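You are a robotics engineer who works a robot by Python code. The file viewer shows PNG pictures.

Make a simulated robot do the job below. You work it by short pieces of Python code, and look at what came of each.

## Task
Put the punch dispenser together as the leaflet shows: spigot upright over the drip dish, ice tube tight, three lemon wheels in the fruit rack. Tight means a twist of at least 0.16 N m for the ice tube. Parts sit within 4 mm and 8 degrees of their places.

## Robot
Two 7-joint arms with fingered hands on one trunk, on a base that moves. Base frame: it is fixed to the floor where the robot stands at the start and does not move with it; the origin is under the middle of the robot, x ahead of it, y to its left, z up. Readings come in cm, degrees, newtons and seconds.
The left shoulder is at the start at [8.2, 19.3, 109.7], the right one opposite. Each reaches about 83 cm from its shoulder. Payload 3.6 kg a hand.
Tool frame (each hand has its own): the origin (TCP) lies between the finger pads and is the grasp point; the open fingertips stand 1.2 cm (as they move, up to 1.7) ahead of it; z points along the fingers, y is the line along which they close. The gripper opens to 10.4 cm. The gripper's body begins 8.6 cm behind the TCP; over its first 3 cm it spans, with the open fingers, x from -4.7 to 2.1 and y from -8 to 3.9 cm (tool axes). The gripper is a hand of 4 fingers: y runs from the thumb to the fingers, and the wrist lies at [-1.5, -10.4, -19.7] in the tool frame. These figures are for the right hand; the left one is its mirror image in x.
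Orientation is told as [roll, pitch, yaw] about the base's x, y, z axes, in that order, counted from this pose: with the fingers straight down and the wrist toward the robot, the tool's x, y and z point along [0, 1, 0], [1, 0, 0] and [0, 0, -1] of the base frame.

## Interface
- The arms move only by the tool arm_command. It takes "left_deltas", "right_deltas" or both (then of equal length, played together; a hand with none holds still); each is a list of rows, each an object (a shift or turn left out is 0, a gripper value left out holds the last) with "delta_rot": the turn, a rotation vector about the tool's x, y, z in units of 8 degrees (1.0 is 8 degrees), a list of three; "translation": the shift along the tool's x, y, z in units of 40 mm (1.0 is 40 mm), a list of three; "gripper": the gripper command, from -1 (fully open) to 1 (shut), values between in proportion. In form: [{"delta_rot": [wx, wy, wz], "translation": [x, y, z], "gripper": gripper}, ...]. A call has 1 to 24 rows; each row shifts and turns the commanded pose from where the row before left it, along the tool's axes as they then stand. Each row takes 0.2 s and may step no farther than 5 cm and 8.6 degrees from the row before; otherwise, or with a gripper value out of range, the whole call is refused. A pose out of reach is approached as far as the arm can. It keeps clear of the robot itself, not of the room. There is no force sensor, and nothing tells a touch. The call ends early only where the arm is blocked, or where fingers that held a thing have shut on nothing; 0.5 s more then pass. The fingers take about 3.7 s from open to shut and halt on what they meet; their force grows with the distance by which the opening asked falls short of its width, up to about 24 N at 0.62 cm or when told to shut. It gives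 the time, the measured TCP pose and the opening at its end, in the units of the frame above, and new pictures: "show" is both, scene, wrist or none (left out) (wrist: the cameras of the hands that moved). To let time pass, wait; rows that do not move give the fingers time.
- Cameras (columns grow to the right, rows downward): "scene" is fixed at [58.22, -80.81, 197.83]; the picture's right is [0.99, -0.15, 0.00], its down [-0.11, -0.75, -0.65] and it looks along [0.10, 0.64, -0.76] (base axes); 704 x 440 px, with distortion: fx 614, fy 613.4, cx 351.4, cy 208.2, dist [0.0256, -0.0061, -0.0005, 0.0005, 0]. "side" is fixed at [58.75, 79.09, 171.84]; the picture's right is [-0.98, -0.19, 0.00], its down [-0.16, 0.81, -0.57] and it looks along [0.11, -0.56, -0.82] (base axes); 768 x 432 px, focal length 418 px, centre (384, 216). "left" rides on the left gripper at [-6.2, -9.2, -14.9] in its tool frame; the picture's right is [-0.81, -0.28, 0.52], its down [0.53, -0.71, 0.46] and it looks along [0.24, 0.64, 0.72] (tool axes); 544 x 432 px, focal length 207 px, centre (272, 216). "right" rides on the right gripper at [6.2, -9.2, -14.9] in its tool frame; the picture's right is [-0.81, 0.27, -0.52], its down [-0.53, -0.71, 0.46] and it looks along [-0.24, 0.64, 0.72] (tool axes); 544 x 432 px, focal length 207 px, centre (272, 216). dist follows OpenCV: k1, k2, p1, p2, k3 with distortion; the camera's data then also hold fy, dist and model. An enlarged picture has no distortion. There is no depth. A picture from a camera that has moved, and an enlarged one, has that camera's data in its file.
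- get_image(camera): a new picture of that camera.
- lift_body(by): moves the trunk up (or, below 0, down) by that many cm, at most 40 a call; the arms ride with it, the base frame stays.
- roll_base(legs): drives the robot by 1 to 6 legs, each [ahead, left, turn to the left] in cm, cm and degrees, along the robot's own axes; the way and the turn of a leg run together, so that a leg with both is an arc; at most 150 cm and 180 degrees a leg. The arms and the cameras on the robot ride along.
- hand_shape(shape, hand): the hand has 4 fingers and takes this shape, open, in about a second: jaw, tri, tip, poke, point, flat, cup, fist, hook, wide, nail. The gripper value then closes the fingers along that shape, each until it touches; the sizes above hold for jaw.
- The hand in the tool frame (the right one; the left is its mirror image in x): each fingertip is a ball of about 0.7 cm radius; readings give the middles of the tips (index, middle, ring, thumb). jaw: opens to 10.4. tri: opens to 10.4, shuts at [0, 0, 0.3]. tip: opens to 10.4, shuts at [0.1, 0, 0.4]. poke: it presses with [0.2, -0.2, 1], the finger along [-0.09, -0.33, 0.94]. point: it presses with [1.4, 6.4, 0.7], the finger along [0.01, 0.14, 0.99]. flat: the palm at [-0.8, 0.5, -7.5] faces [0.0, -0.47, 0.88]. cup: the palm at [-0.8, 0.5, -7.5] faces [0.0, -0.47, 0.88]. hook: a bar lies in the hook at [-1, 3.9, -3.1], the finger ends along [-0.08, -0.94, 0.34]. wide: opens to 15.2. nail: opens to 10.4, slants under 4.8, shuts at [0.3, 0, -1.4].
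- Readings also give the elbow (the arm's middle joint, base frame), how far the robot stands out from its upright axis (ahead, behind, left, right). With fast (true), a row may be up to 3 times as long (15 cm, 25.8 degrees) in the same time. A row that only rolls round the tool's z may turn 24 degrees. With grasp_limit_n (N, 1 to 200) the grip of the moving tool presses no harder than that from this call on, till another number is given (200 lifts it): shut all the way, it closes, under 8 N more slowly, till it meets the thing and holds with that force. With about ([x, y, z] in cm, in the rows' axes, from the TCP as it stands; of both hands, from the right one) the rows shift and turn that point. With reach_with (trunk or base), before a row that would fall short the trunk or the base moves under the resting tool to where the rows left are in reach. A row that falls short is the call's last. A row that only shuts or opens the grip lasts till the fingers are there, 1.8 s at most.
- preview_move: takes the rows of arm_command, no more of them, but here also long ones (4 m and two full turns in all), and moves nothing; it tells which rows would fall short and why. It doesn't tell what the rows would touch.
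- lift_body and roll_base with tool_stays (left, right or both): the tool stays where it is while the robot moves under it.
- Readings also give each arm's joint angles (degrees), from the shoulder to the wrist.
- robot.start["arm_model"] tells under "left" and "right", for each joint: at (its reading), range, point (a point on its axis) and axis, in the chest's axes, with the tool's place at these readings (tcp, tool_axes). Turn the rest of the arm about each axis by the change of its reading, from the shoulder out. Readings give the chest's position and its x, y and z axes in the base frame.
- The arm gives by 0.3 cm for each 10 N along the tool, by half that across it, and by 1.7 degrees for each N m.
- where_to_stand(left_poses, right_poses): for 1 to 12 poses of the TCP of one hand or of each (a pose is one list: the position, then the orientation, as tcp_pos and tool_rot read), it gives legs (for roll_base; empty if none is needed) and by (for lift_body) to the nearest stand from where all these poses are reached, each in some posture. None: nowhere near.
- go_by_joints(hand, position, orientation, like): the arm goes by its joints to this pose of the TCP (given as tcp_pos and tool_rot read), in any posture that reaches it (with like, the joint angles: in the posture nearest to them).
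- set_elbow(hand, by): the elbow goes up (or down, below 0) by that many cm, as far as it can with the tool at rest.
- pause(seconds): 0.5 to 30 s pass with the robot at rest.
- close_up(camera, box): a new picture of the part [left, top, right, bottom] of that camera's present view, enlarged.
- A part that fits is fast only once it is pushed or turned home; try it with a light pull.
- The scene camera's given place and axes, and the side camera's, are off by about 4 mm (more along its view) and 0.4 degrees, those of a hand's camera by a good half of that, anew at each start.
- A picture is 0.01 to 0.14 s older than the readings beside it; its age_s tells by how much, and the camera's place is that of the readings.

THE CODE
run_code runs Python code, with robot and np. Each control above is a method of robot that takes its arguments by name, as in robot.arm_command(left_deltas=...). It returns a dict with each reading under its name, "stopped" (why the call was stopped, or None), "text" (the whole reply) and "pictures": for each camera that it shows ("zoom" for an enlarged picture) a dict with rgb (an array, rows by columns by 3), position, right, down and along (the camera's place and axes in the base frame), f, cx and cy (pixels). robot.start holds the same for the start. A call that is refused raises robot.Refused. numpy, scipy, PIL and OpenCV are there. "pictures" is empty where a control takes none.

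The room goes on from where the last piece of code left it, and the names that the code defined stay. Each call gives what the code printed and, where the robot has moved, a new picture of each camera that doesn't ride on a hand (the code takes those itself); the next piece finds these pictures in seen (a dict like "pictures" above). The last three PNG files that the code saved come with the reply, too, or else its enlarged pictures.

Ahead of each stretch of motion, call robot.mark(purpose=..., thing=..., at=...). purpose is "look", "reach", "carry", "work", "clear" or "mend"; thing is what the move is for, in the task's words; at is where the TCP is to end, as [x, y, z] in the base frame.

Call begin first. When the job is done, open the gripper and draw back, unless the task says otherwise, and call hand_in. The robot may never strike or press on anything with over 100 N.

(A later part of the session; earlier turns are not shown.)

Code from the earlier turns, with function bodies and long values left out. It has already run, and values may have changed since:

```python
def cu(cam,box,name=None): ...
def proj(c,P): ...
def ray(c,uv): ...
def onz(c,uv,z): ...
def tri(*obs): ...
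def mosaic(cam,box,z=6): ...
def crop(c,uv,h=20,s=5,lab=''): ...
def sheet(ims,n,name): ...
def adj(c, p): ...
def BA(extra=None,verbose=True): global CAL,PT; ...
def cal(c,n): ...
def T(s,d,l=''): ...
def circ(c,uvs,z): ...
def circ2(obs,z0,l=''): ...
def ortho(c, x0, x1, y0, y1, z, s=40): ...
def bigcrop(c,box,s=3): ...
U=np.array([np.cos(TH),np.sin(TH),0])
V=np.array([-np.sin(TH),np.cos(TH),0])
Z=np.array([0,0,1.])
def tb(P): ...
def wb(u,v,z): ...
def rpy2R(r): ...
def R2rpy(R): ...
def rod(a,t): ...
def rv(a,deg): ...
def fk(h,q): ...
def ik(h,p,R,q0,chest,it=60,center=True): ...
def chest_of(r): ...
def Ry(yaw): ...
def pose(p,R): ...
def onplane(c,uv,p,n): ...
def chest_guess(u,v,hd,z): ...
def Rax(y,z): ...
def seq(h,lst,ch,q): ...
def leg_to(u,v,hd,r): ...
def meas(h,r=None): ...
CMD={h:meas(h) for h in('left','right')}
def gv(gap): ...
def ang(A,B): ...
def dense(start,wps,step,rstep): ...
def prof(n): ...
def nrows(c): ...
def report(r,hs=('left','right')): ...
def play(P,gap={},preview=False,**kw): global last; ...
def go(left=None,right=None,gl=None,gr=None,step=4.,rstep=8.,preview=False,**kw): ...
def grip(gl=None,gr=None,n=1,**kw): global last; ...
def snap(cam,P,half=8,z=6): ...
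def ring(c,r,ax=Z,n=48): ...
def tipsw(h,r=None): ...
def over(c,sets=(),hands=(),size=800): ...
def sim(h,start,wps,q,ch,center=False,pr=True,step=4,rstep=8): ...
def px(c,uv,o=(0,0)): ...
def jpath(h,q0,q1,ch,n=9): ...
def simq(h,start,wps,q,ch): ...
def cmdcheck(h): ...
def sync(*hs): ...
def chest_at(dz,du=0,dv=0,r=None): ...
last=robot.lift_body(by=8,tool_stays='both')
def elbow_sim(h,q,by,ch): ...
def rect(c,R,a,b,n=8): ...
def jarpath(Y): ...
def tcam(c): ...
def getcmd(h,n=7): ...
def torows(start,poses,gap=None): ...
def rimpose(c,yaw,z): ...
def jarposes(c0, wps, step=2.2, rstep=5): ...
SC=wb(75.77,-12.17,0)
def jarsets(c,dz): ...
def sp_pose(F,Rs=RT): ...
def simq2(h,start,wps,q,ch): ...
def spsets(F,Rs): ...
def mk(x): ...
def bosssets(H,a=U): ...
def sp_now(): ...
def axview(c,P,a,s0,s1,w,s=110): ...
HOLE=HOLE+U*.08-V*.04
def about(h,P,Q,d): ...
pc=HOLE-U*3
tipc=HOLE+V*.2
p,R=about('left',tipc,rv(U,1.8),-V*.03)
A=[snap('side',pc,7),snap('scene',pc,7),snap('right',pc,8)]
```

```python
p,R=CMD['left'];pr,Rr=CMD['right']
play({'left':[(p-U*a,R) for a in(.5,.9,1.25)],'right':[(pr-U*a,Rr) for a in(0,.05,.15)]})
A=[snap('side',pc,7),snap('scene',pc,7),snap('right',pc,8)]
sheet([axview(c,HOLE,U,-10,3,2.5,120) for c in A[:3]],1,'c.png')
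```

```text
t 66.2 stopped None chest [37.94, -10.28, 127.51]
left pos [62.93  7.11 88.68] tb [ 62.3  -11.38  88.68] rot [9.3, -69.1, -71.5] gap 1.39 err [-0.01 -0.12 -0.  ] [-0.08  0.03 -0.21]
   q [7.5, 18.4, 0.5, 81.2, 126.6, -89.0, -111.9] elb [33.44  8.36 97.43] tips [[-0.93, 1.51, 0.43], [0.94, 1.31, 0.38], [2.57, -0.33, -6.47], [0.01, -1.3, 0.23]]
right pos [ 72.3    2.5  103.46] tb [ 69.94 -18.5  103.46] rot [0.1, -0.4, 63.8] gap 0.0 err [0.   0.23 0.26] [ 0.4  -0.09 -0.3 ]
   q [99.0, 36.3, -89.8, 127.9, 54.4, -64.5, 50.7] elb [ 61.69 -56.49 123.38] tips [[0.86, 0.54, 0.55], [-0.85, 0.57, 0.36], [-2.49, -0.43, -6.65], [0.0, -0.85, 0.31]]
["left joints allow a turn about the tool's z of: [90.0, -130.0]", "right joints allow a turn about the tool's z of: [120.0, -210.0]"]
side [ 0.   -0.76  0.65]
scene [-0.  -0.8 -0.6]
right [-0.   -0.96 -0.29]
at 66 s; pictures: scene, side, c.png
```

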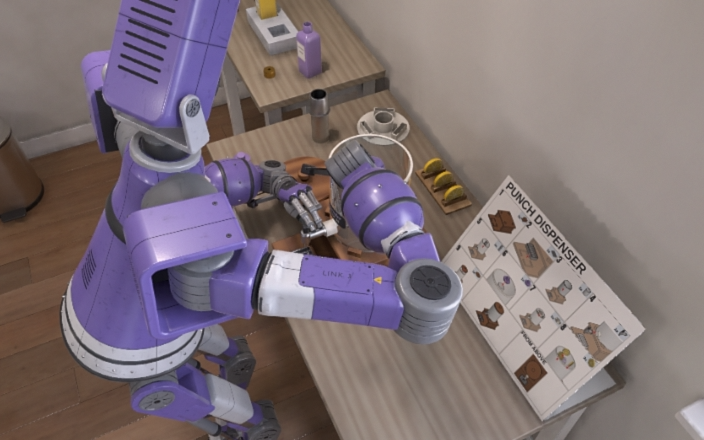

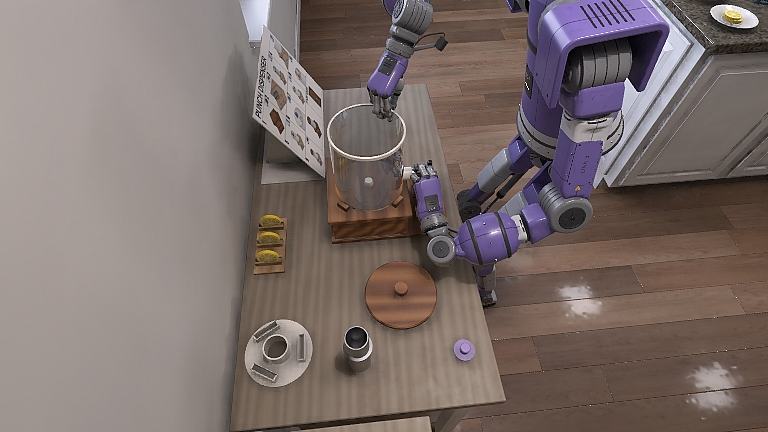

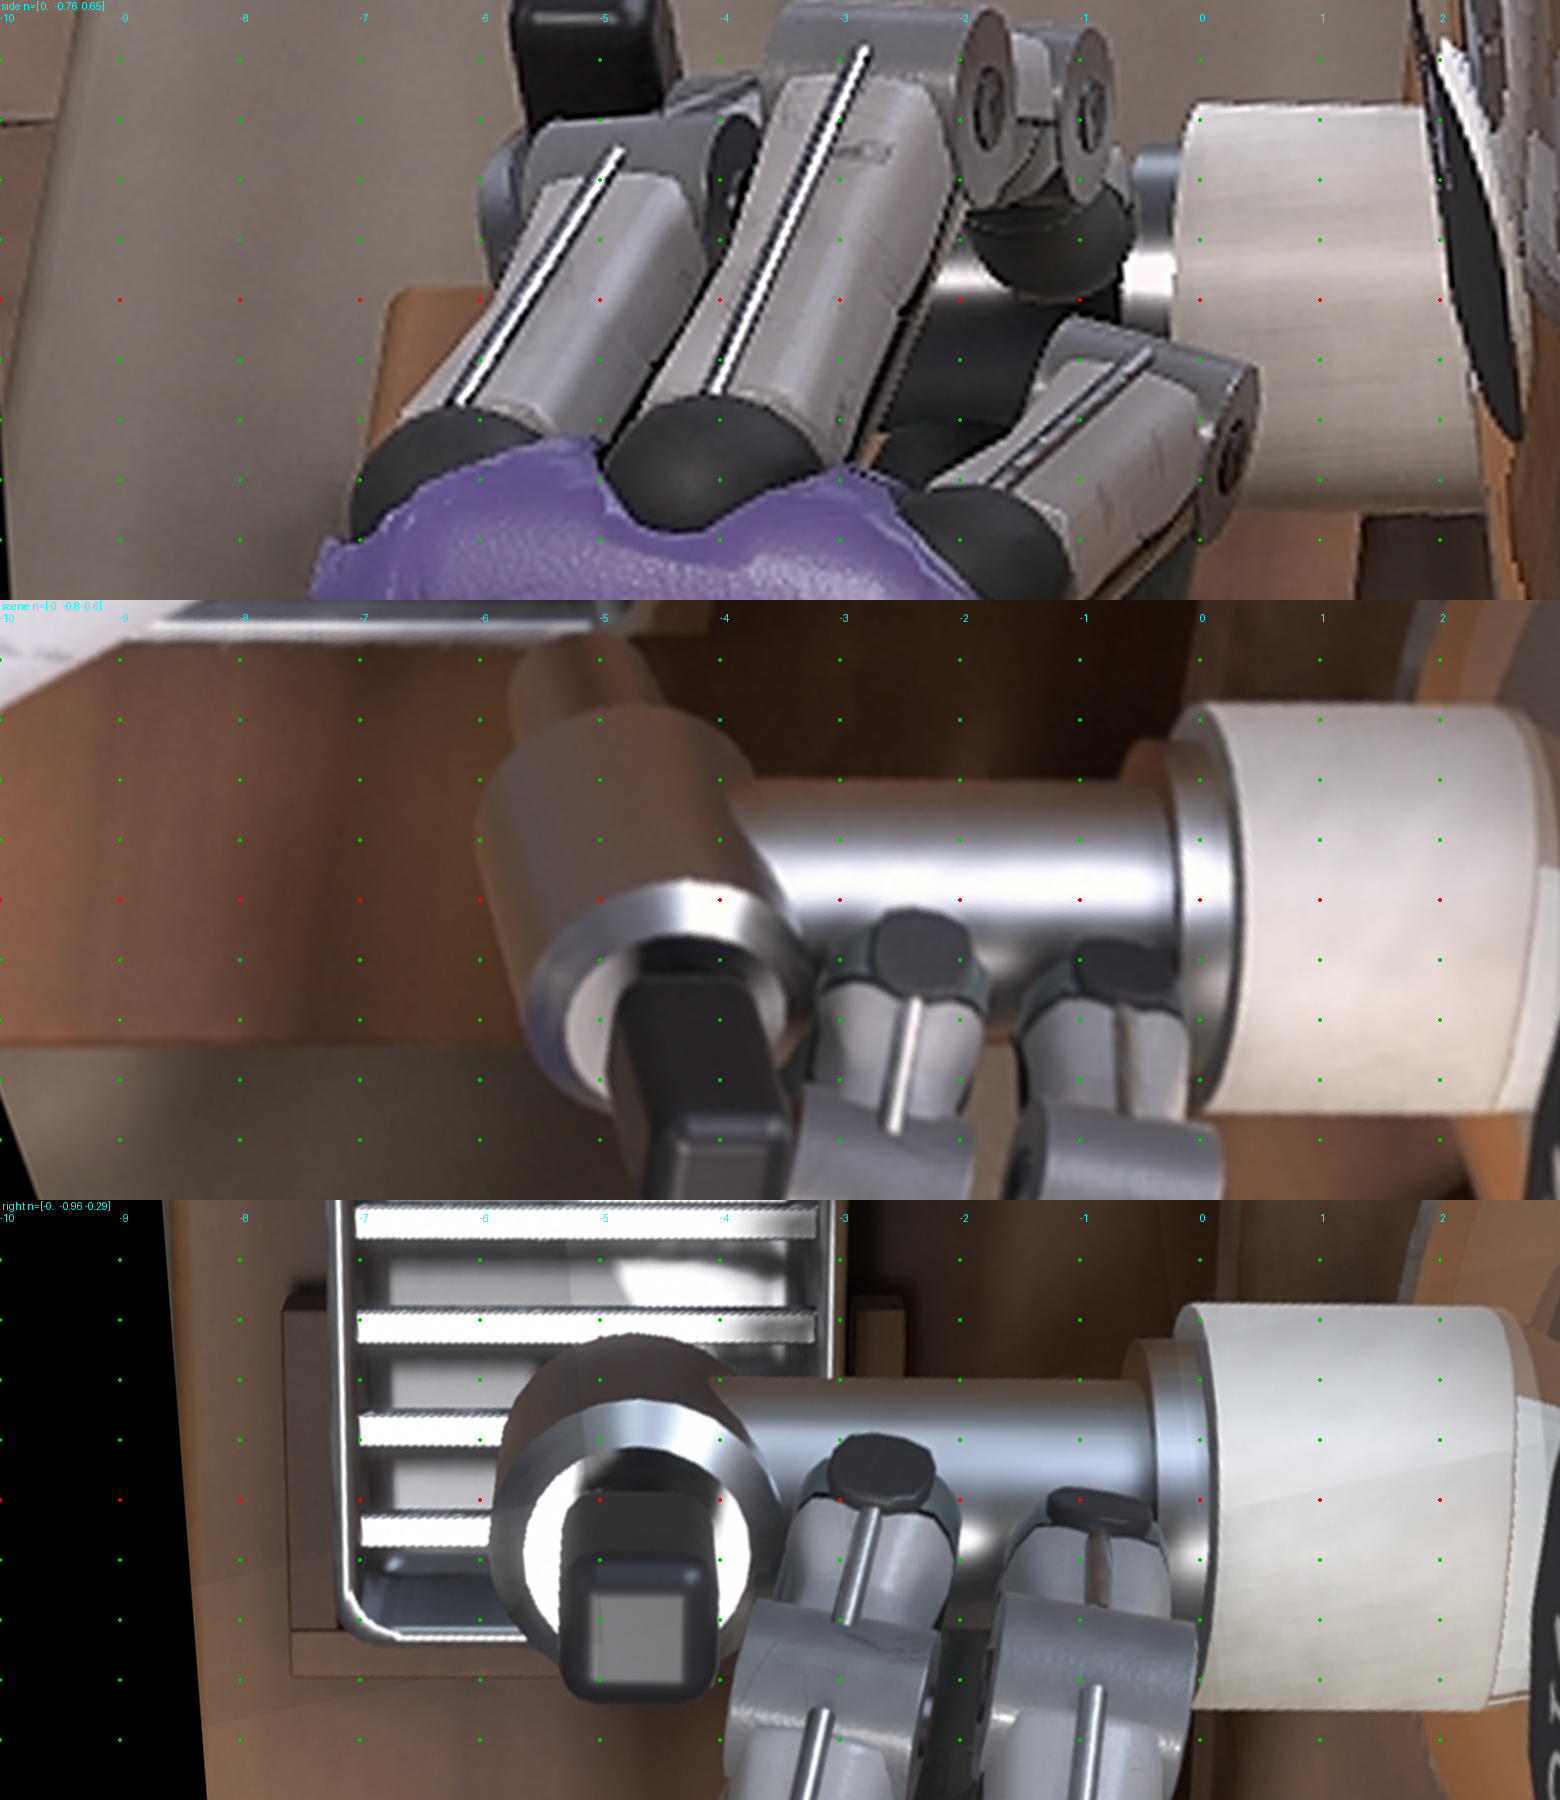

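```python
ch=chest_of(last);ql=last['left_joint angles'];qr=last['right_joint angles']
TUBE=np.array([69.25,53.15,0])
JN=SC+U*.12
p,R=CMD['left']
def mk6(x): return [(p+V*3-U*.8+Z*1,R),(wb(*x[:3]),rv(U,x[4])@rv(V,x[5])@Ry(x[3])),(TUBE+Z*94-U*1.5,Ry(x[6])),(TUBE+Z*92.5,Ry(x[6]))]
W6=mk6([63,8,96,-55,-25,0,-10])
q=sim('left',CMD['left'],W6,ql,ch)[-1];print()
W7=[(TUBE+Z*88.6,Ry(-10)),(TUBE+Z*97-V*2,Ry(-10)),(wb(78,8,119),Ry(-5)),(JN+Z*121,Ry(0)),(JN+Z*102,Ry(15))]
q=sim('left',W6[-1],W7,q,ch)[-1];print()
W8=[(JN+Z*100,Ry(a)) for a in(15,-50,-110,-165)]
q=sim('left',W7[-1],W8,q,ch,rstep=16)[-1];print()
VB=HOLE-U*4.4+Z*.3
Rh=rv(V,-25)@Ry(90);ph=VB-Rh[:,2]*.35
pr,Rr=CMD['right']
WR=[(pr+Z*3.8,Rr),(wb(61,-19,106),Ry(65)),(ph+Z*7-U*1,rv(V,-15)@Ry(88)),(ph,Rh)]
q=sim('right',CMD['right'],WR,qr,ch)[-1]
go(left=W6,right=WR[:3],preview=True);go(right=WR,preview=True)
```

```text
[   6   20    2   82  128  -90 -111] e 0.0 m 25 tcp [62. -9. 89.] elb [33.  9. 98.] wr [59. 13. 87.]
[   3   24    6   88  129  -87 -106] e 0.0 m 28 tcp [61. -6. 90.] elb [31. 12. 99.] wr [58. 16. 89.]
[ -1  29   9  95 128 -82 -98] e 0.0 m 33 tcp [61. -4. 92.] elb [ 30.  14. 100.] wr [57. 18. 93.]
[ -5  34  12 101 126 -76 -90] e 0.0 m 38 tcp [61. -2. 93.] elb [ 29.  16. 102.] wr [57. 20. 97.]
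[ -8  39  15 106 124 -72 -82] e 0.0 m 38 tcp [62.  1. 94.] elb [ 28.  19. 104.] wr [ 56.  21. 100.]
[-11  45  19 109 121 -68 -74] e 0.0 m 35 tcp [62.  3. 95.] elb [ 28.  21. 107.] wr [ 57.  23. 104.]
[-13  50  21 111 119 -66 -66] e 0.0 m 33 tcp [62.  5. 96.] elb [ 28.  23. 109.] wr [ 57.  24. 107.]
[-15  56  23 111 116 -65 -59] e 0.0 m 33 tcp [63.  7. 96.] elb [ 29.  25. 111.] wr [ 58.  25. 109.]
[-17  58  27 109 113 -63 -55] e 0.0 m 35 tcp [64. 11. 96.] elb [ 29.  26. 113.] wr [ 58.  26. 111.]
[-16  60  28 106 111 -61 -51] e 0.0 m 38 tcp [66. 14. 96.] elb [ 30.  26. 114.] wr [ 59.  28. 112.]
[-14  63  27 101 110 -59 -49] e 0.0 m 43 tcp [68. 18. 96.] elb [ 31.  27. 115.] wr [ 60.  30. 112.]
[-11  67  23  96 109 -57 -47] e 0.0 m 48 tcp [70. 21. 96.] elb [ 33.  28. 116.] wr [ 61.  32. 113.]
[ -4  71  16  90 108 -53 -44] e 0.0 m 54 tcp [72. 24. 95.] elb [ 35.  28. 117.] wr [ 63.  34. 113.]
[  8  75   2  83 106 -50 -41] e 0.0 m 58 tcp [75. 27. 95.] elb [ 37.  29. 118.] wr [ 65.  35. 114.]
[ 26  73 -12  77  98 -50 -34] e 0.0 m 65 tcp [78. 30. 95.] elb [ 40.  28. 118.] wr [ 68.  35. 114.]
[ 38  69 -20  73  85 -51 -24] e 0.0 m 64 tcp [80. 31. 94.] elb [ 42.  27. 117.] wr [ 70.  34. 114.]
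[ 42  65 -22  68  83 -52 -27] e 0.0 m 63 tcp [82. 31. 92.] elb [ 44.  26. 115.] wr [ 72.  34. 112.]

[ 42  63 -22  66  83 -51 -29] e 0.0 m 64 tcp [82. 31. 91.] elb [ 44.  26. 114.] wr [ 72.  34. 110.]
[ 41  63 -23  66  82 -50 -28] e 0.0 m 64 tcp [82. 31. 90.] elb [ 44.  26. 114.] wr [ 72.  34. 110.]
[ 42  67 -22  73  82 -53 -22] e 0.0 m 62 tcp [82. 30. 94.] elb [ 43.  27. 116.] wr [ 72.  33. 114.]
[ 43  70 -22  78  81 -56 -16] e 0.0 m 59 tcp [82. 29. 98.] elb [ 43.  27. 118.] wr [ 72.  32. 117.]
[ 44  73 -21  85  80 -59  -9] e 0.0 m 56 tcp [ 81.  27. 101.] elb [ 43.  28. 119.] wr [ 71.  30. 121.]
[ 46  75 -21  90  78 -62  -3] e 0.0 m 53 tcp [ 81.  25. 105.] elb [ 42.  28. 120.] wr [ 71.  28. 124.]
[ 49  76 -20  96  77 -67   3] e 0.0 m 48 tcp [ 81.  23. 108.] elb [ 42.  28. 121.] wr [ 71.  26. 127.]
[ 53  75 -20 101  75 -72   9] e 0.0 m 43 tcp [ 80.  20. 111.] elb [ 43.  28. 121.] wr [ 70.  23. 130.]
[ 59  73 -21 105  74 -79  15] e 0.0 m 36 tcp [ 80.  18. 113.] elb [ 44.  28. 121.] wr [ 70.  21. 133.]
[ 64  70 -22 109  72 -85  20] e 0.0 m 30 tcp [ 79.  15. 116.] elb [ 46.  27. 121.] wr [ 69.  18. 135.]
[ 70  66 -24 113  70 -92  26] e 0.0 m 23 tcp [ 79.  12. 118.] elb [ 48.  27. 121.] wr [ 68.  14. 137.]
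[ 75  62 -26 117  68 -98  33] e 0.0 m 17 tcp [ 78.   8. 119.] elb [ 50.  25. 121.] wr [ 68.  11. 139.]
[  79   57  -29  120   66 -103   39] e 0.0 m 12 tcp [ 78.   4. 120.] elb [ 53.  24. 121.] wr [ 67.   7. 139.]
[  83   51  -33  122   64 -108   46] e 0.0 m 7 tcp [ 77.   1. 120.] elb [ 56.  22. 121.] wr [ 67.   3. 140.]
[  87   45  -36  123   61 -112   52] e 0.0 m 3 tcp [ 77.  -3. 120.] elb [ 58.  19. 121.] wr [ 66.  -1. 140.]
[  91   39  -42  123   60 -115   59] e 0.0 m 0 tcp [ 76.  -7. 121.] elb [ 60.  17. 122.] wr [ 66.  -5. 140.]
[  97   35  -49  122   61 -115   66] e 0.0 m 0 tcp [ 76. -11. 121.] elb [ 62.  14. 124.] wr [ 66.  -9. 141.]
[  98   34  -56  123   60 -115   75] e 0.0 m 0 tcp [ 76. -12. 119.] elb [ 63.  14. 125.] wr [ 65. -11. 139.]
[  94   34  -59  125   54 -114   79] e 0.0 m 1 tcp [ 76. -12. 115.] elb [ 62.  14. 123.] wr [ 65. -12. 135.]
[  90   35  -63  127   49 -112   82] e 0.0 m 3 tcp [ 76. -12. 112.] elb [ 62.  14. 120.] wr [ 65. -12. 131.]
[  86   35  -66  127   44 -110   85] e 0.0 m 5 tcp [ 76. -12. 108.] elb [ 61.  14. 118.] wr [ 65. -13. 127.]
[  82   36  -70  126   38 -108   88] e 0.0 m 7 tcp [ 76. -12. 104.] elb [ 60.  14. 117.] wr [ 65. -13. 124.]
[  80   36  -72  125   35 -107   89] e 0.0 m 8 tcp [ 76. -12. 102.] elb [ 60.  14. 116.] wr [ 65. -13. 122.]

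[  78   36  -74  125   33 -104   90] e 0.0 m 11 tcp [ 76. -12. 100.] elb [ 59.  14. 115.] wr [ 65. -13. 120.]
[ 79  42 -74 127  35 -91  76] e 0.0 m 17 tcp [ 76. -12. 100.] elb [ 58.  17. 116.] wr [ 65. -11. 120.]
[ 80  47 -74 126  41 -78  61] e 0.0 m 18 tcp [ 76. -12. 100.] elb [ 57.  19. 117.] wr [ 66.  -8. 120.]
[ 81  51 -75 124  50 -66  43] e 0.0 m 20 tcp [ 76. -12. 100.] elb [ 56.  21. 118.] wr [ 68.  -5. 120.]
[ 84  53 -76 119  63 -57  21] e 0.0 m 25 tcp [ 76. -12. 100.] elb [ 55.  21. 119.] wr [ 70.  -3. 120.]
[ 86  52 -77 113  79 -54  -4] e 0.0 m 31 tcp [ 76. -12. 100.] elb [ 56.  21. 120.] wr [ 73.  -2. 120.]
[ 86  50 -77 106  93 -58 -28] e 0.0 m 38 tcp [ 76. -12. 100.] elb [ 57.  20. 120.] wr [ 75.  -2. 120.]
[ 87  46 -76  99 103 -65 -49] e 0.0 m 45 tcp [ 76. -12. 100.] elb [ 58.  19. 120.] wr [ 78.  -2. 120.]
[ 88  41 -76  91 109 -75 -66] e 0.0 m 40 tcp [ 76. -12. 100.] elb [ 60.  17. 119.] wr [ 81.  -3. 120.]
[ 89  36 -76  84 112 -85 -80] e 0.0 m 30 tcp [ 76. -12. 100.] elb [ 61.  14. 120.] wr [ 83.  -5. 120.]
[ 91  31 -78  77 113 -95 -94] e 0.0 m 20 tcp [ 76. -12. 100.] elb [ 63.  12. 120.] wr [ 85.  -7. 120.]
[  93   25  -79   72  112 -103 -107] e 0.0 m 12 tcp [ 76. -12. 100.] elb [ 64.   9. 120.] wr [ 86.  -9. 120.]
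[  93   23  -80   70  111 -106 -114] e 0.0 m 9 tcp [ 76. -12. 100.] elb [ 64.   8. 121.] wr [ 86. -11. 120.]

[101  36 -88 128  58 -66  50] e 0.0 m 16 tcp [ 70. -19. 105.] elb [ 62. -56. 124.] wr [ 64. -27. 125.]
[103  37 -87 130  63 -65  46] e 0.0 m 14 tcp [ 69. -19. 107.] elb [ 62. -57. 126.] wr [ 63. -28. 127.]
[103  39 -87 136  63 -64  45] e 0.0 m 8 tcp [ 65. -19. 107.] elb [ 61. -58. 125.] wr [ 61. -29. 126.]
[102  40 -88 142  63 -63  43] e 0.0 m 2 tcp [ 61. -19. 106.] elb [ 61. -58. 125.] wr [ 58. -29. 126.]
[101  36 -91 143  57 -63  40] e 0.0 m 1 tcp [ 60. -18. 105.] elb [ 62. -56. 124.] wr [ 56. -28. 124.]
[ 97  30 -96 141  48 -63  38] e 0.0 m 3 tcp [ 59. -15. 102.] elb [ 63. -53. 122.] wr [ 55. -25. 121.]
[  94   25 -100  137   40  -61   34] e 0.0 m 7 tcp [ 59. -13.  98.] elb [ 64. -51. 120.] wr [ 55. -23. 118.]
[  90   23 -105  134   31  -59   30] e 0.0 m 10 tcp [ 59. -12.  95.] elb [ 63. -50. 118.] wr [ 54. -23. 114.]
[  84   22 -110  131   18  -59   29] e 0.0 m 13 tcp [ 59. -12.  91.] elb [ 62. -50. 115.] wr [ 53. -23. 110.]
[  82   22 -112  128   13  -59   29] e 0.0 m 16 tcp [ 60. -12.  89.] elb [ 62. -50. 113.] wr [ 53. -23. 108.]
17 rows: every row is in reach
left fingertips at the last pose, as now bent (base frame): [[70.9, 52.5, 92.1], [70.5, 54.2, 92.1], [68.6, 55.6, 99.0], [68.0, 53.0, 92.3]]
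right fingertips at the last pose, as now bent (base frame): [[59.1, 5.7, 95.3], [60.7, 6.1, 95.8], [60.8, 5.1, 103.0], [60.2, 4.6, 95.7]]
10 rows: every row is in reach
right fingertips at the last pose, as now bent (base frame): [[60.2, 6.0, 88.2], [61.6, 6.4, 89.0], [60.5, 5.1, 96.0], [61.3, 4.9, 88.7]]
at 66 s; pictures: scene, side
```

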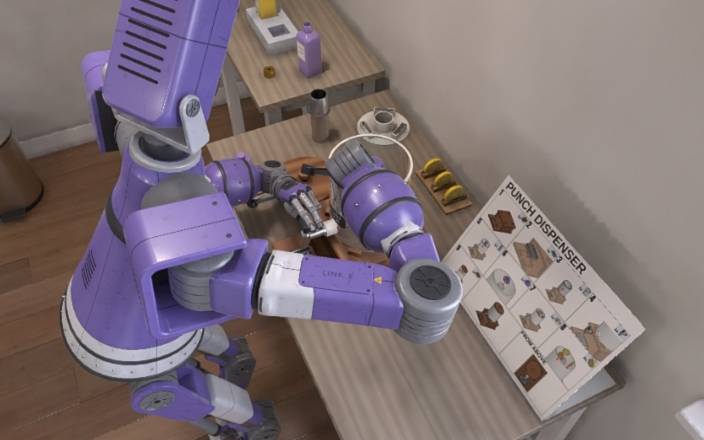

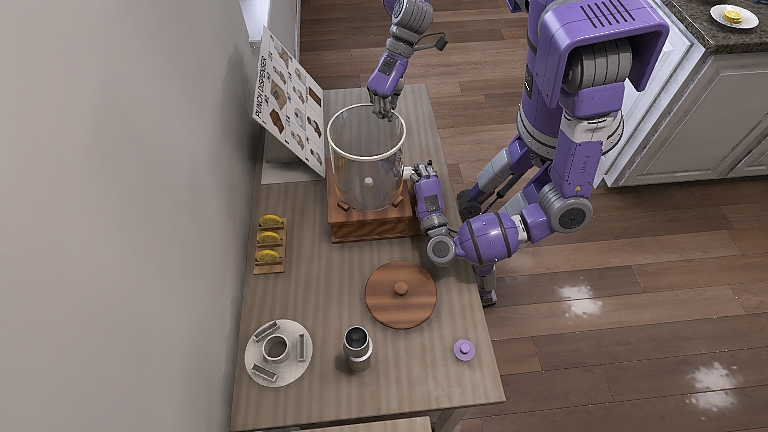

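```python
robot.mark(purpose='clear',thing='spigot',at=[62.0,10.0,89.7])
grip(gl=3.2,gr=3.2)
robot.mark(purpose='reach',thing='ice tube',at=[69.3,53.2,88.6])
p,R=CMD['left']
W6=mk6([63,8,96,-55,-25,0,-10]);W6[0]=(p+V*3-U*.25+Z*1,R)
go(left=W6,right=WR,gl=(6.8,4),gr=(4.2,6))
A=[snap('side',JN+Z*94-U*5,20),snap('scene',JN+Z*94-U*5,20),snap('scene',TUBE+Z*86,13),snap('left',TUBE+Z*86,14,4)]
def tubesets(c,z0=74.2): return [ring(c+Z*(z0+16),2.42,n=30),ring(c+Z*(z0+10.8),3.09,n=30),ring(c+Z*z0,2.6,n=30)]
sheet([over(c,jarsets(JN,10.8)[:3]+tubesets(TUBE),['left','right']) for c in A],2,'c.png')
```

```text
t 67.7 stopped None chest [37.92, -10.28, 127.5]
left pos [63.01  7.2  88.62] tb [ 62.4  -11.32  88.62] rot [9.2, -69.1, -71.5] gap 3.4 err [ 0.07 -0.03 -0.06] [-0.09  0.06 -0.3 ]
   q [7.5, 18.4, 0.5, 81.0, 126.6, -89.2, -112.0] elb [33.44  8.36 97.43] tips [[-0.93, 2.29, 0.39], [0.86, 2.45, 0.42], [2.52, -0.72, -5.61], [-0.05, -2.24, 0.24]]
right pos [ 72.3    2.32 103.12] tb [ 69.88 -18.68 103.12] rot [0.0, 0.0, 64.0] gap 3.24 err [ 0.    0.05 -0.08] [-0.  -0.  -0.1]
   q [98.9, 36.3, -90.0, 127.8, 54.6, -64.6, 50.4] elb [ 61.63 -56.27 123.35] tips [[0.91, 2.37, 0.41], [-0.73, 2.34, 0.37], [-2.44, -0.77, -5.56], [-0.06, -2.41, 0.27]]
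["left joints allow a turn about the tool's z of: [90.0, -130.0]", "right joints allow a turn about the tool's z of: [120.0, -210.0]"]
t 71.6 stopped None chest [37.88, -10.29, 127.51]
left pos [69.35 53.1  92.36] tb [81.74 30.79 92.36] rot [-0.1, 0.0, 6.6] gap 6.49 err [ 0.1  -0.05 -0.14] [-0.1  -0.01 -0.2 ]
   q [41.8, 63.2, -19.8, 67.1, 81.1, -53.6, -27.6] elb [ 44.2   25.97 114.8 ] tips [[-0.86, 4.12, 0.41], [0.9, 4.06, 0.42], [2.52, -0.72, -5.61], [0.03, -4.18, 0.27]]
right pos [60.79  5.59 88.99] tb [ 59.81 -12.22  88.99] rot [-25.1, 0.0, 106.7] gap 4.03 err [-0.08 -0.03 -0.03] [ 0.03 -0.1  -0.1 ]
   q [82.1, 22.3, -112.2, 128.1, 12.2, -58.5, 29.3] elb [ 61.75 -49.59 113.64] tips [[0.89, 2.83, 0.36], [-0.8, 2.76, 0.36], [-2.44, -0.77, -5.56], [0.01, -2.88, 0.27]]
["left joints allow a turn about the tool's z of: [40.0, -140.0]", "right joints allow a turn about the tool's z of: [120.0, -190.0]"]
at 72 s; pictures: scene, side, c.png
```

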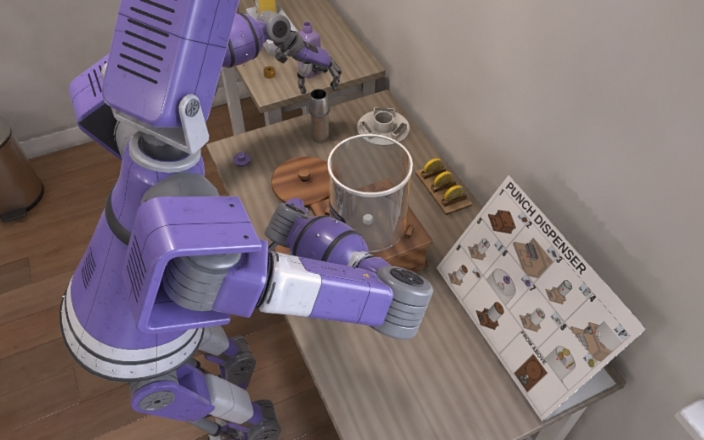

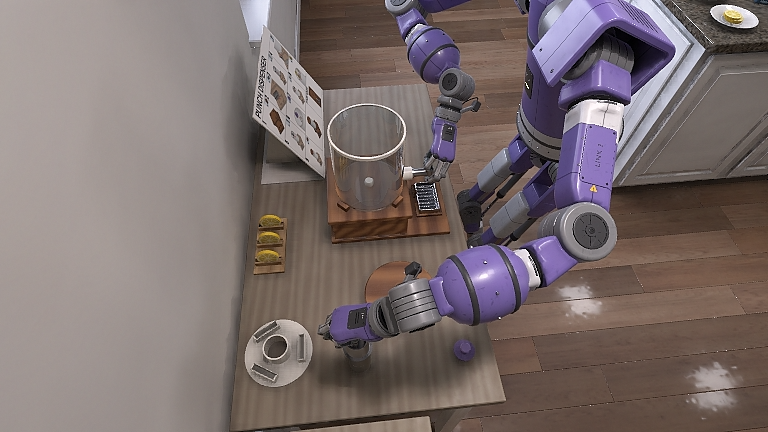

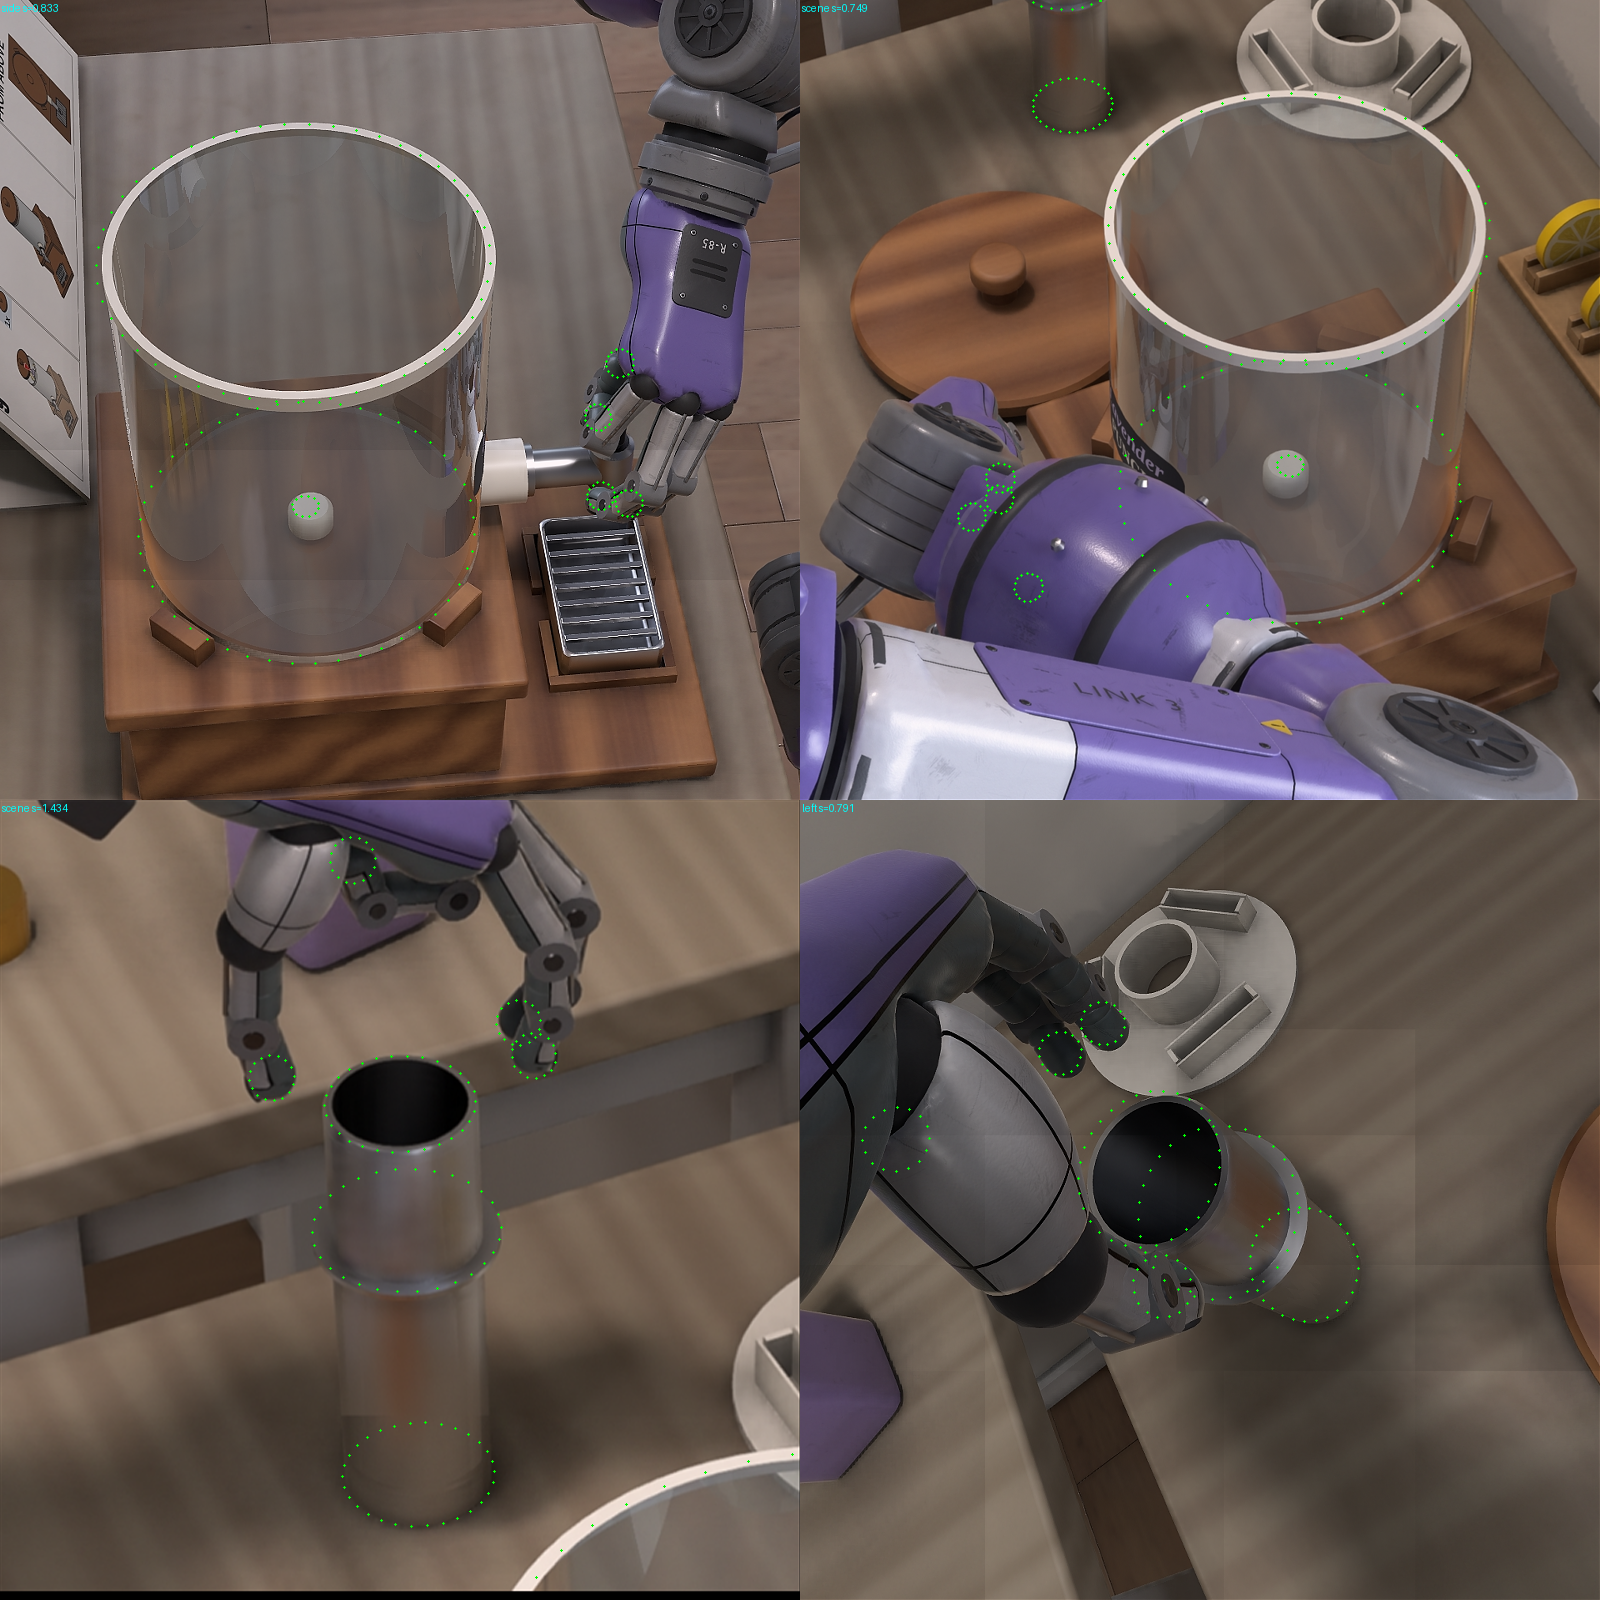

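```python
go(left=[(TUBE+Z*88.7-U*.1-V*.03,Ry(-10))],step=2)
grip(gl=3.6,gr=1.2,grasp_limit_n=9)
A=[snap('side',JN+Z*96,13),snap('scene',JN+Z*96,13),snap('scene',TUBE+Z*84,11),snap('side',VB,8)]
sheet([over(c,jarsets(JN,10.8)[:3]+tubesets(TUBE),['left','right']) for c in A],2,'c.png')
```

```text
t 72.5 stopped None chest [37.9, -10.28, 127.51]
left pos [69.2  53.2  88.58] tb [81.62 30.93 88.58] rot [-0.1, -0.1, 6.6] gap 6.49 err [ 0.04  0.11 -0.12] [-0.09 -0.11 -0.2 ]
   q [40.8, 59.7, -20.0, 62.6, 81.1, -50.6, -31.8] elb [ 44.63  24.78 112.78] tips [[-0.86, 4.12, 0.41], [0.9, 4.06, 0.42], [2.52, -0.72, -5.61], [0.03, -4.18, 0.27]]
["left joints allow a turn about the tool's z of: [30.0, -140.0]"]
t 74.0 stopped None chest [37.9, -10.29, 127.51]
left pos [69.2  53.21 88.63] tb [81.63 30.94 88.63] rot [0.0, -0.1, 6.6] gap 4.28 err [ 0.04  0.12 -0.07] [ 0.01 -0.1  -0.2 ]
   q [40.8, 59.7, -20.0, 62.7, 81.1, -50.6, -31.8] elb [ 44.57  24.91 113.26] tips [[-0.92, 2.75, 0.47], [0.85, 2.97, 0.37], [2.46, -0.6, -6.35], [0.09, -2.86, 0.27]]
right pos [60.99  5.64 89.08] tb [ 60.02 -12.23  89.08] rot [-25.1, -0.1, 106.8] gap 2.0 err [0.12 0.02 0.06] [ 0.12 -0.07 -0.  ]
   q [82.3, 22.3, -112.2, 128.1, 12.4, -58.3, 29.2] elb [ 61.63 -49.41 113.5 ] tips [[0.82, 1.66, 0.45], [-0.96, 1.46, 0.31], [-2.48, -0.61, -6.28], [0.06, -1.56, 0.23]]
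["left joints allow a turn about the tool's z of: [30.0, -140.0]", "right joints allow a turn about the tool's z of: [120.0, -190.0]"]
at 74 s; pictures: scene, side, c.png
```

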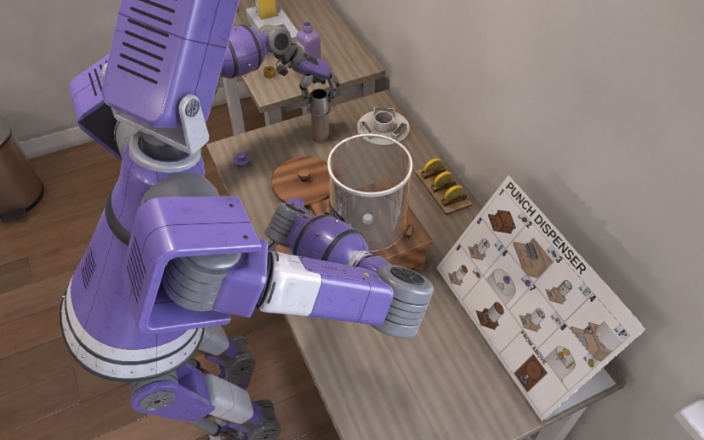

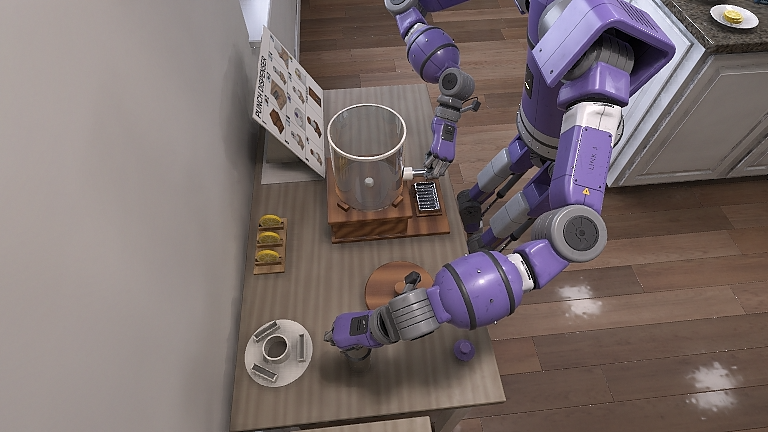

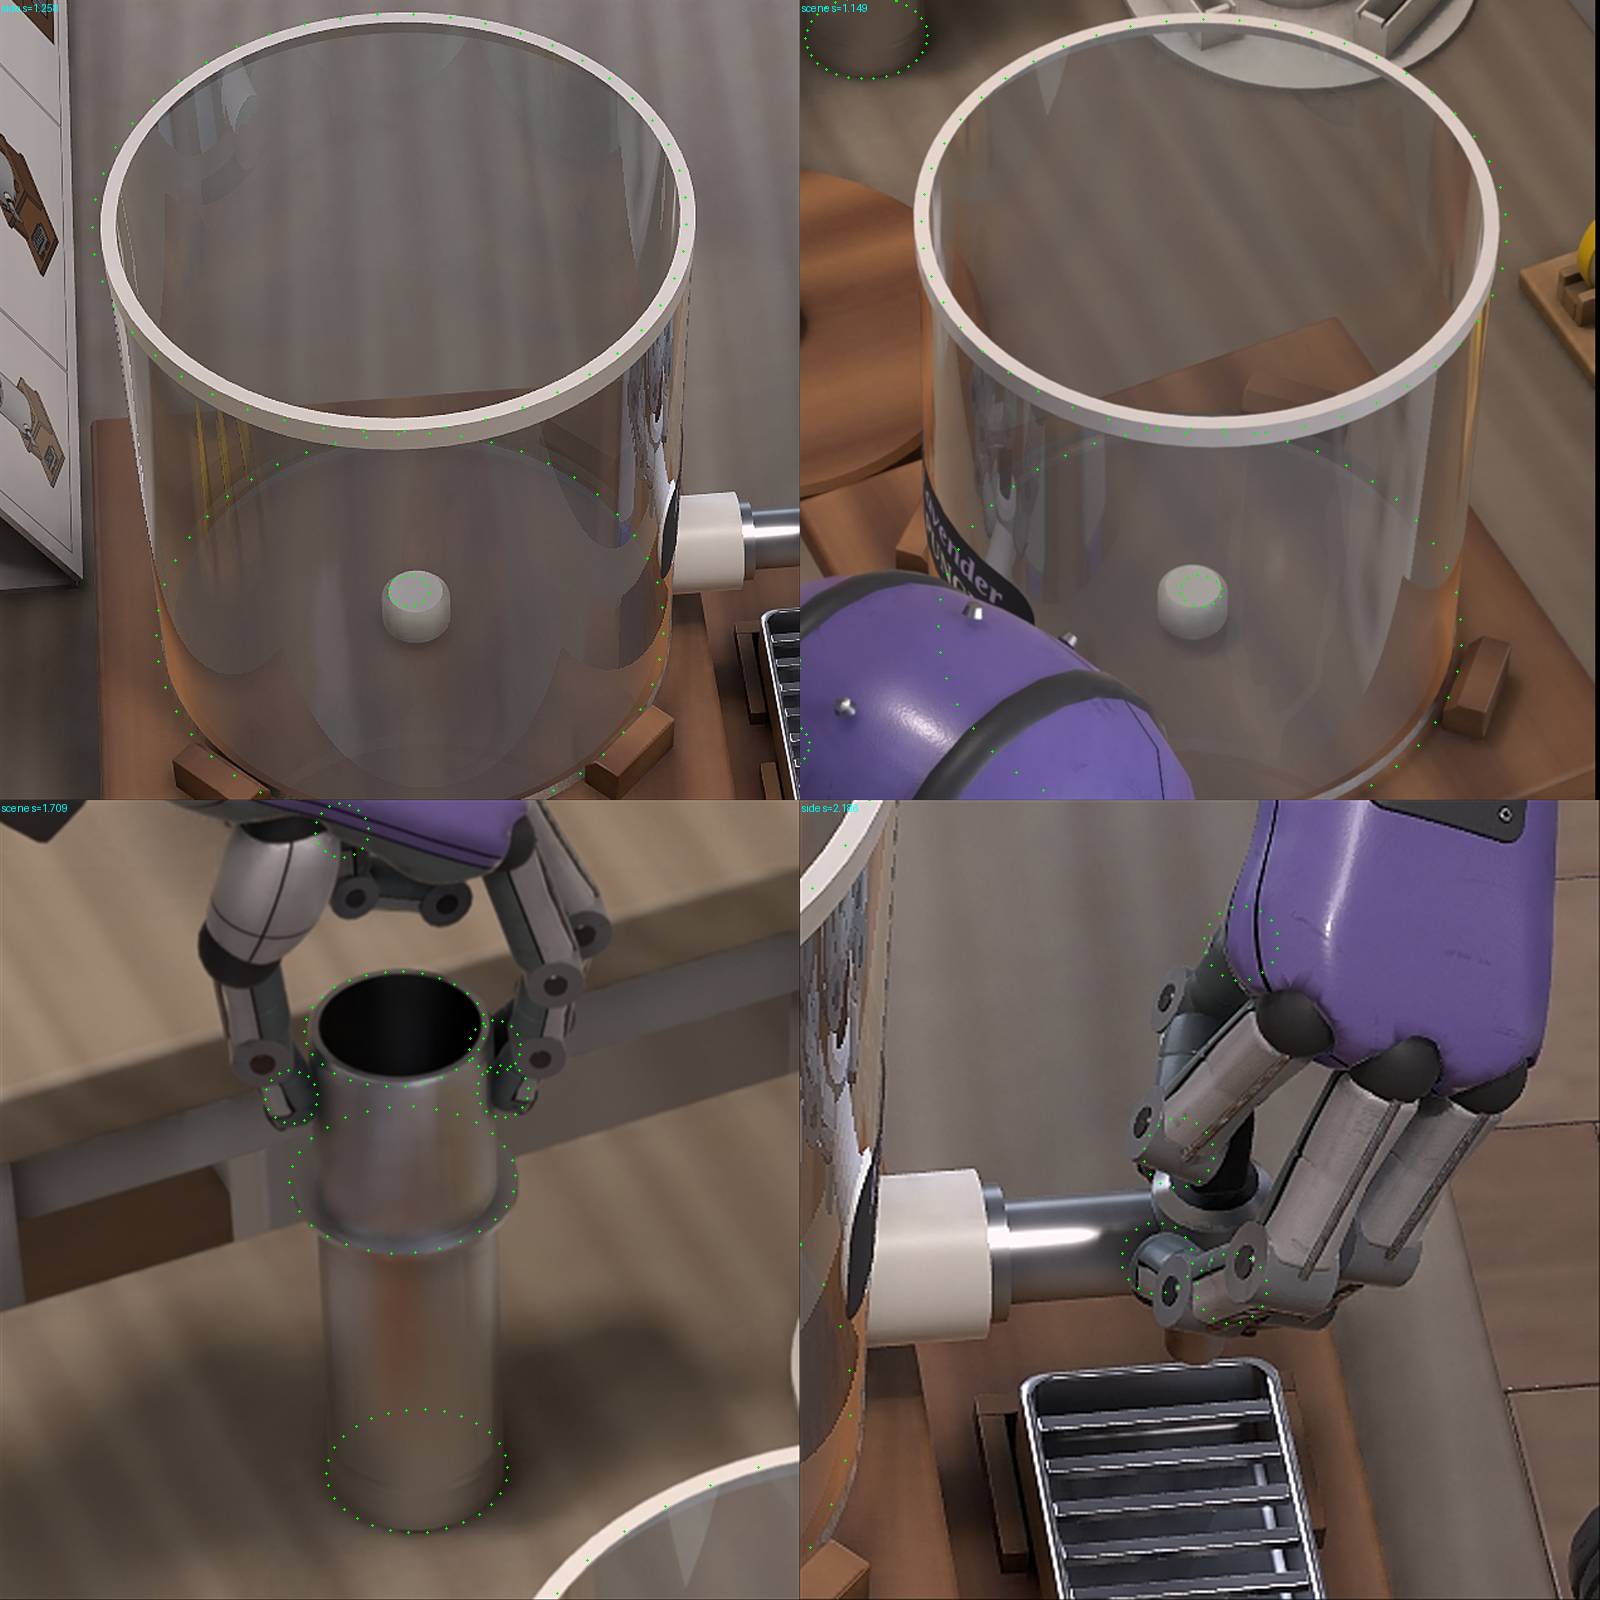

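```python
x=circ2([(A[0],px(A[0],[(100,228),(400,12),(696,215),(400,430)])),(A[1],px(A[1],[(914,215),(1200,13),(1499,220),(1212,428)],(800,0)))],104.8,'rim')
P,e=tri((A[0],px(A[0],(416,592))),(A[1],px(A[1],(1192,586),(800,0))));print(P,e,tb(P))
JN=np.array([(x[0]+P[0])/2,(x[1]+P[1])/2,0]);RIMZ=x[2];STUD=P[2]
robot.mark(purpose='carry',thing='ice tube',at=[float(JN[0].round(1)),float(JN[1].round(1)),100.3])
W7=[(TUBE+Z*95-V*.5,Ry(-10)),(wb(79,14,117),Ry(-15)),(JN+V*9+Z*121.5,Ry(-15)),(JN+Z*120,Ry(-5)),(JN+Z*102.1,Ry(20))]
if go(left=W7,preview=True): go(left=W7,step=3.6,grasp_limit_n=12)
def vviews(P,z0,z1,w=4.5,s=60,cams=('side','scene')):
    A=[snap(c,P+Z*(z0+z1)/2,max((z1-z0)/2,w)+1) for c in cams]
    return A,[np.rot90(axview(c,P+Z*z0,Z,0,z1-z0,w,s)) for c in A]
A,ims=vviews(JN,82,106,s=55);sheet(ims,2,'c.png')
```

```text
rim [ 75.91  10.38 105.     9.02] 0.04
[75.88 10.41 86.96] [0.0, 0.0] [ 75.65 -11.96  86.96]
22 rows: every row is in reach
left fingertips at the last pose, as now bent (base frame): [[78.6, 11.4, 101.7], [77.7, 12.8, 101.7], [73.9, 12.1, 108.4], [73.5, 8.7, 101.8]]
t 79.3 stopped None chest [37.93, -10.28, 127.47]
left pos [ 75.85  10.41 102.08] tb [ 75.62 -11.96 102.08] rot [0.0, 0.3, 36.5] gap 4.15 err [-0.05  0.01 -0.02] [-0.18  0.24 -0.3 ]
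   q [94.3, 36.7, -86.9, 125.0, 43.6, -102.3, 103.1] elb [ 61.73  14.6  121.27] tips [[-0.92, 2.75, 0.47], [0.95, 2.97, 0.34], [2.53, -0.5, -6.62], [0.09, -2.86, 0.27]]
["left joints allow a turn about the tool's z of: [260.0, -70.0]"]
side [-1.    0.05  0.  ]
scene [ 0.88 -0.47  0.  ]
at 79 s; pictures: scene, side, c.png
```

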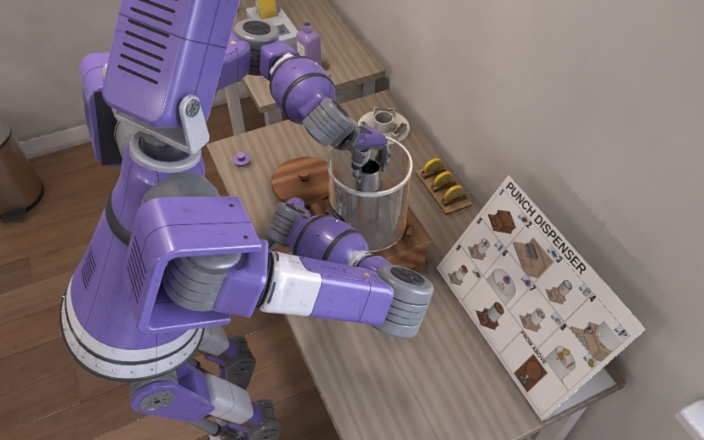

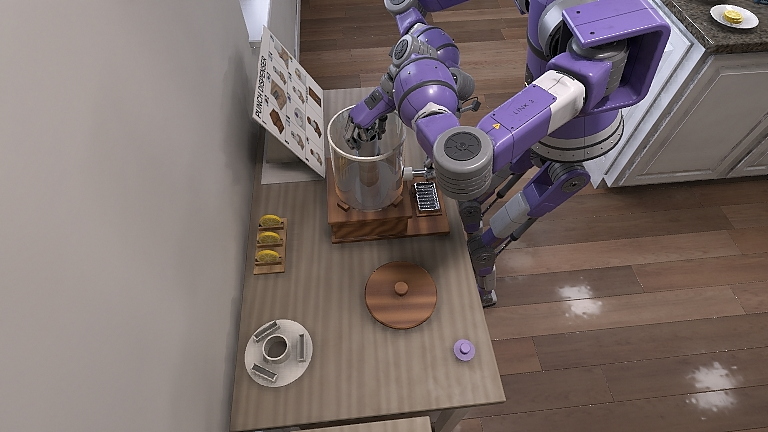

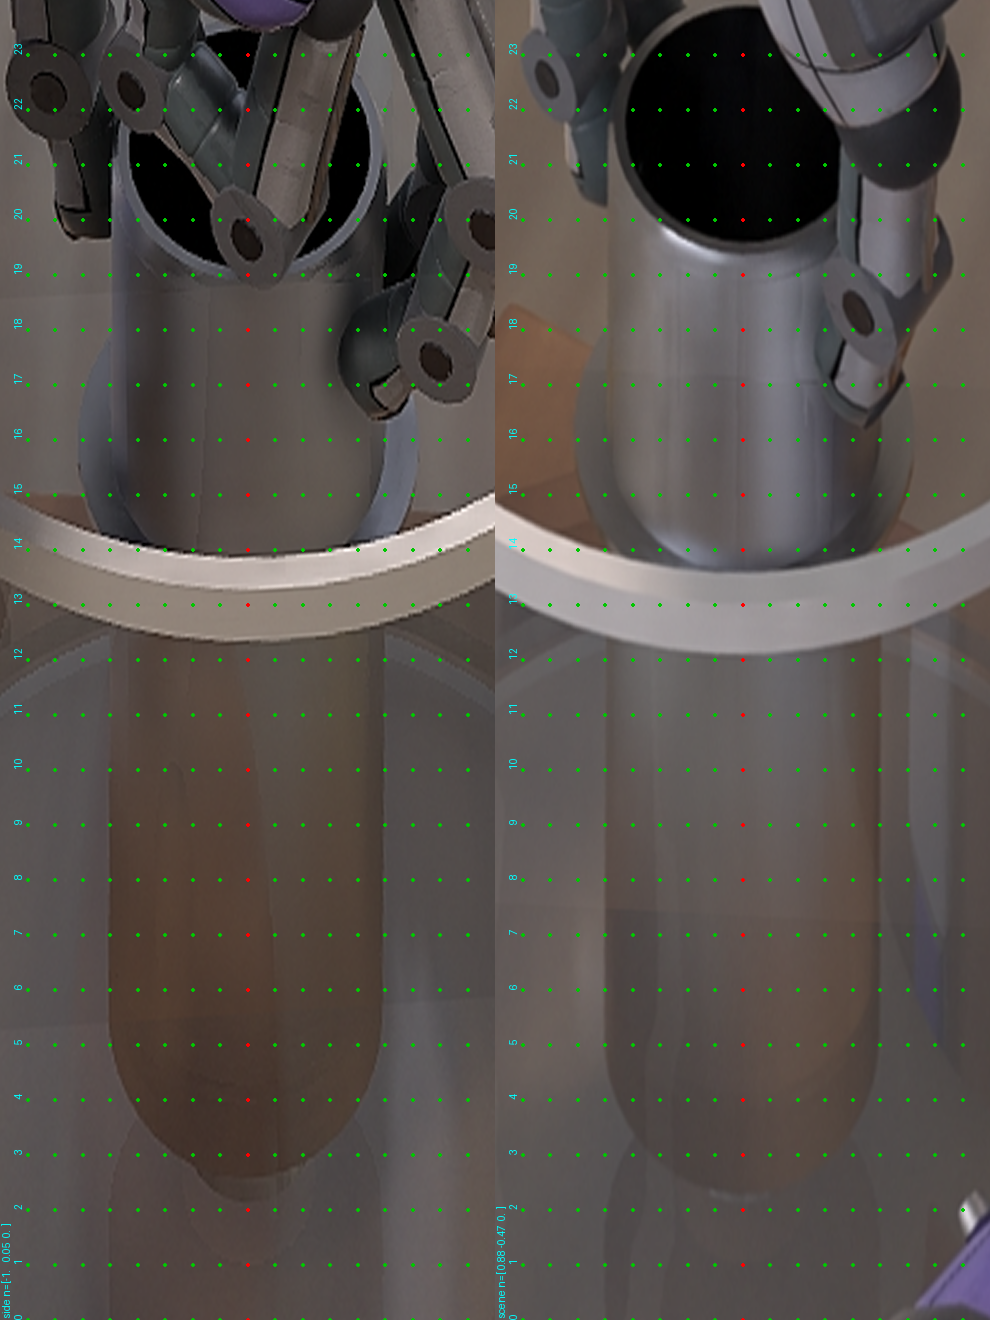

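```python
p,R=about('left',JN+Z*97,rv(U,.7),np.zeros(3))
go(left=[(p-Z*1.15,R)],step=.35)
A,ims=vviews(JN,82,106,s=55);sheet(ims,2,'c.png')
```

```text
t 80.8 stopped None chest [37.97, -10.41, 127.46]
left pos [ 75.94  10.3  100.86] tb [ 75.68 -12.09 100.86] rot [0.4, -0.3, 36.4] gap 4.13 err [ 0.03 -0.04 -0.09] [-0.17 -0.2  -0.4 ]
   q [94.0, 36.3, -89.0, 124.6, 42.1, -101.4, 104.0] elb [ 61.8   14.14 120.99] tips [[-0.92, 2.75, 0.47], [0.95, 2.97, 0.34], [2.53, -0.5, -6.62], [-0.09, -2.95, 0.29]]
["left joints allow a turn about the tool's z of: [260.0, -70.0]"]
side [-1.    0.05  0.  ]
scene [ 0.88 -0.47  0.  ]
at 81 s; pictures: scene, side, c.png
```

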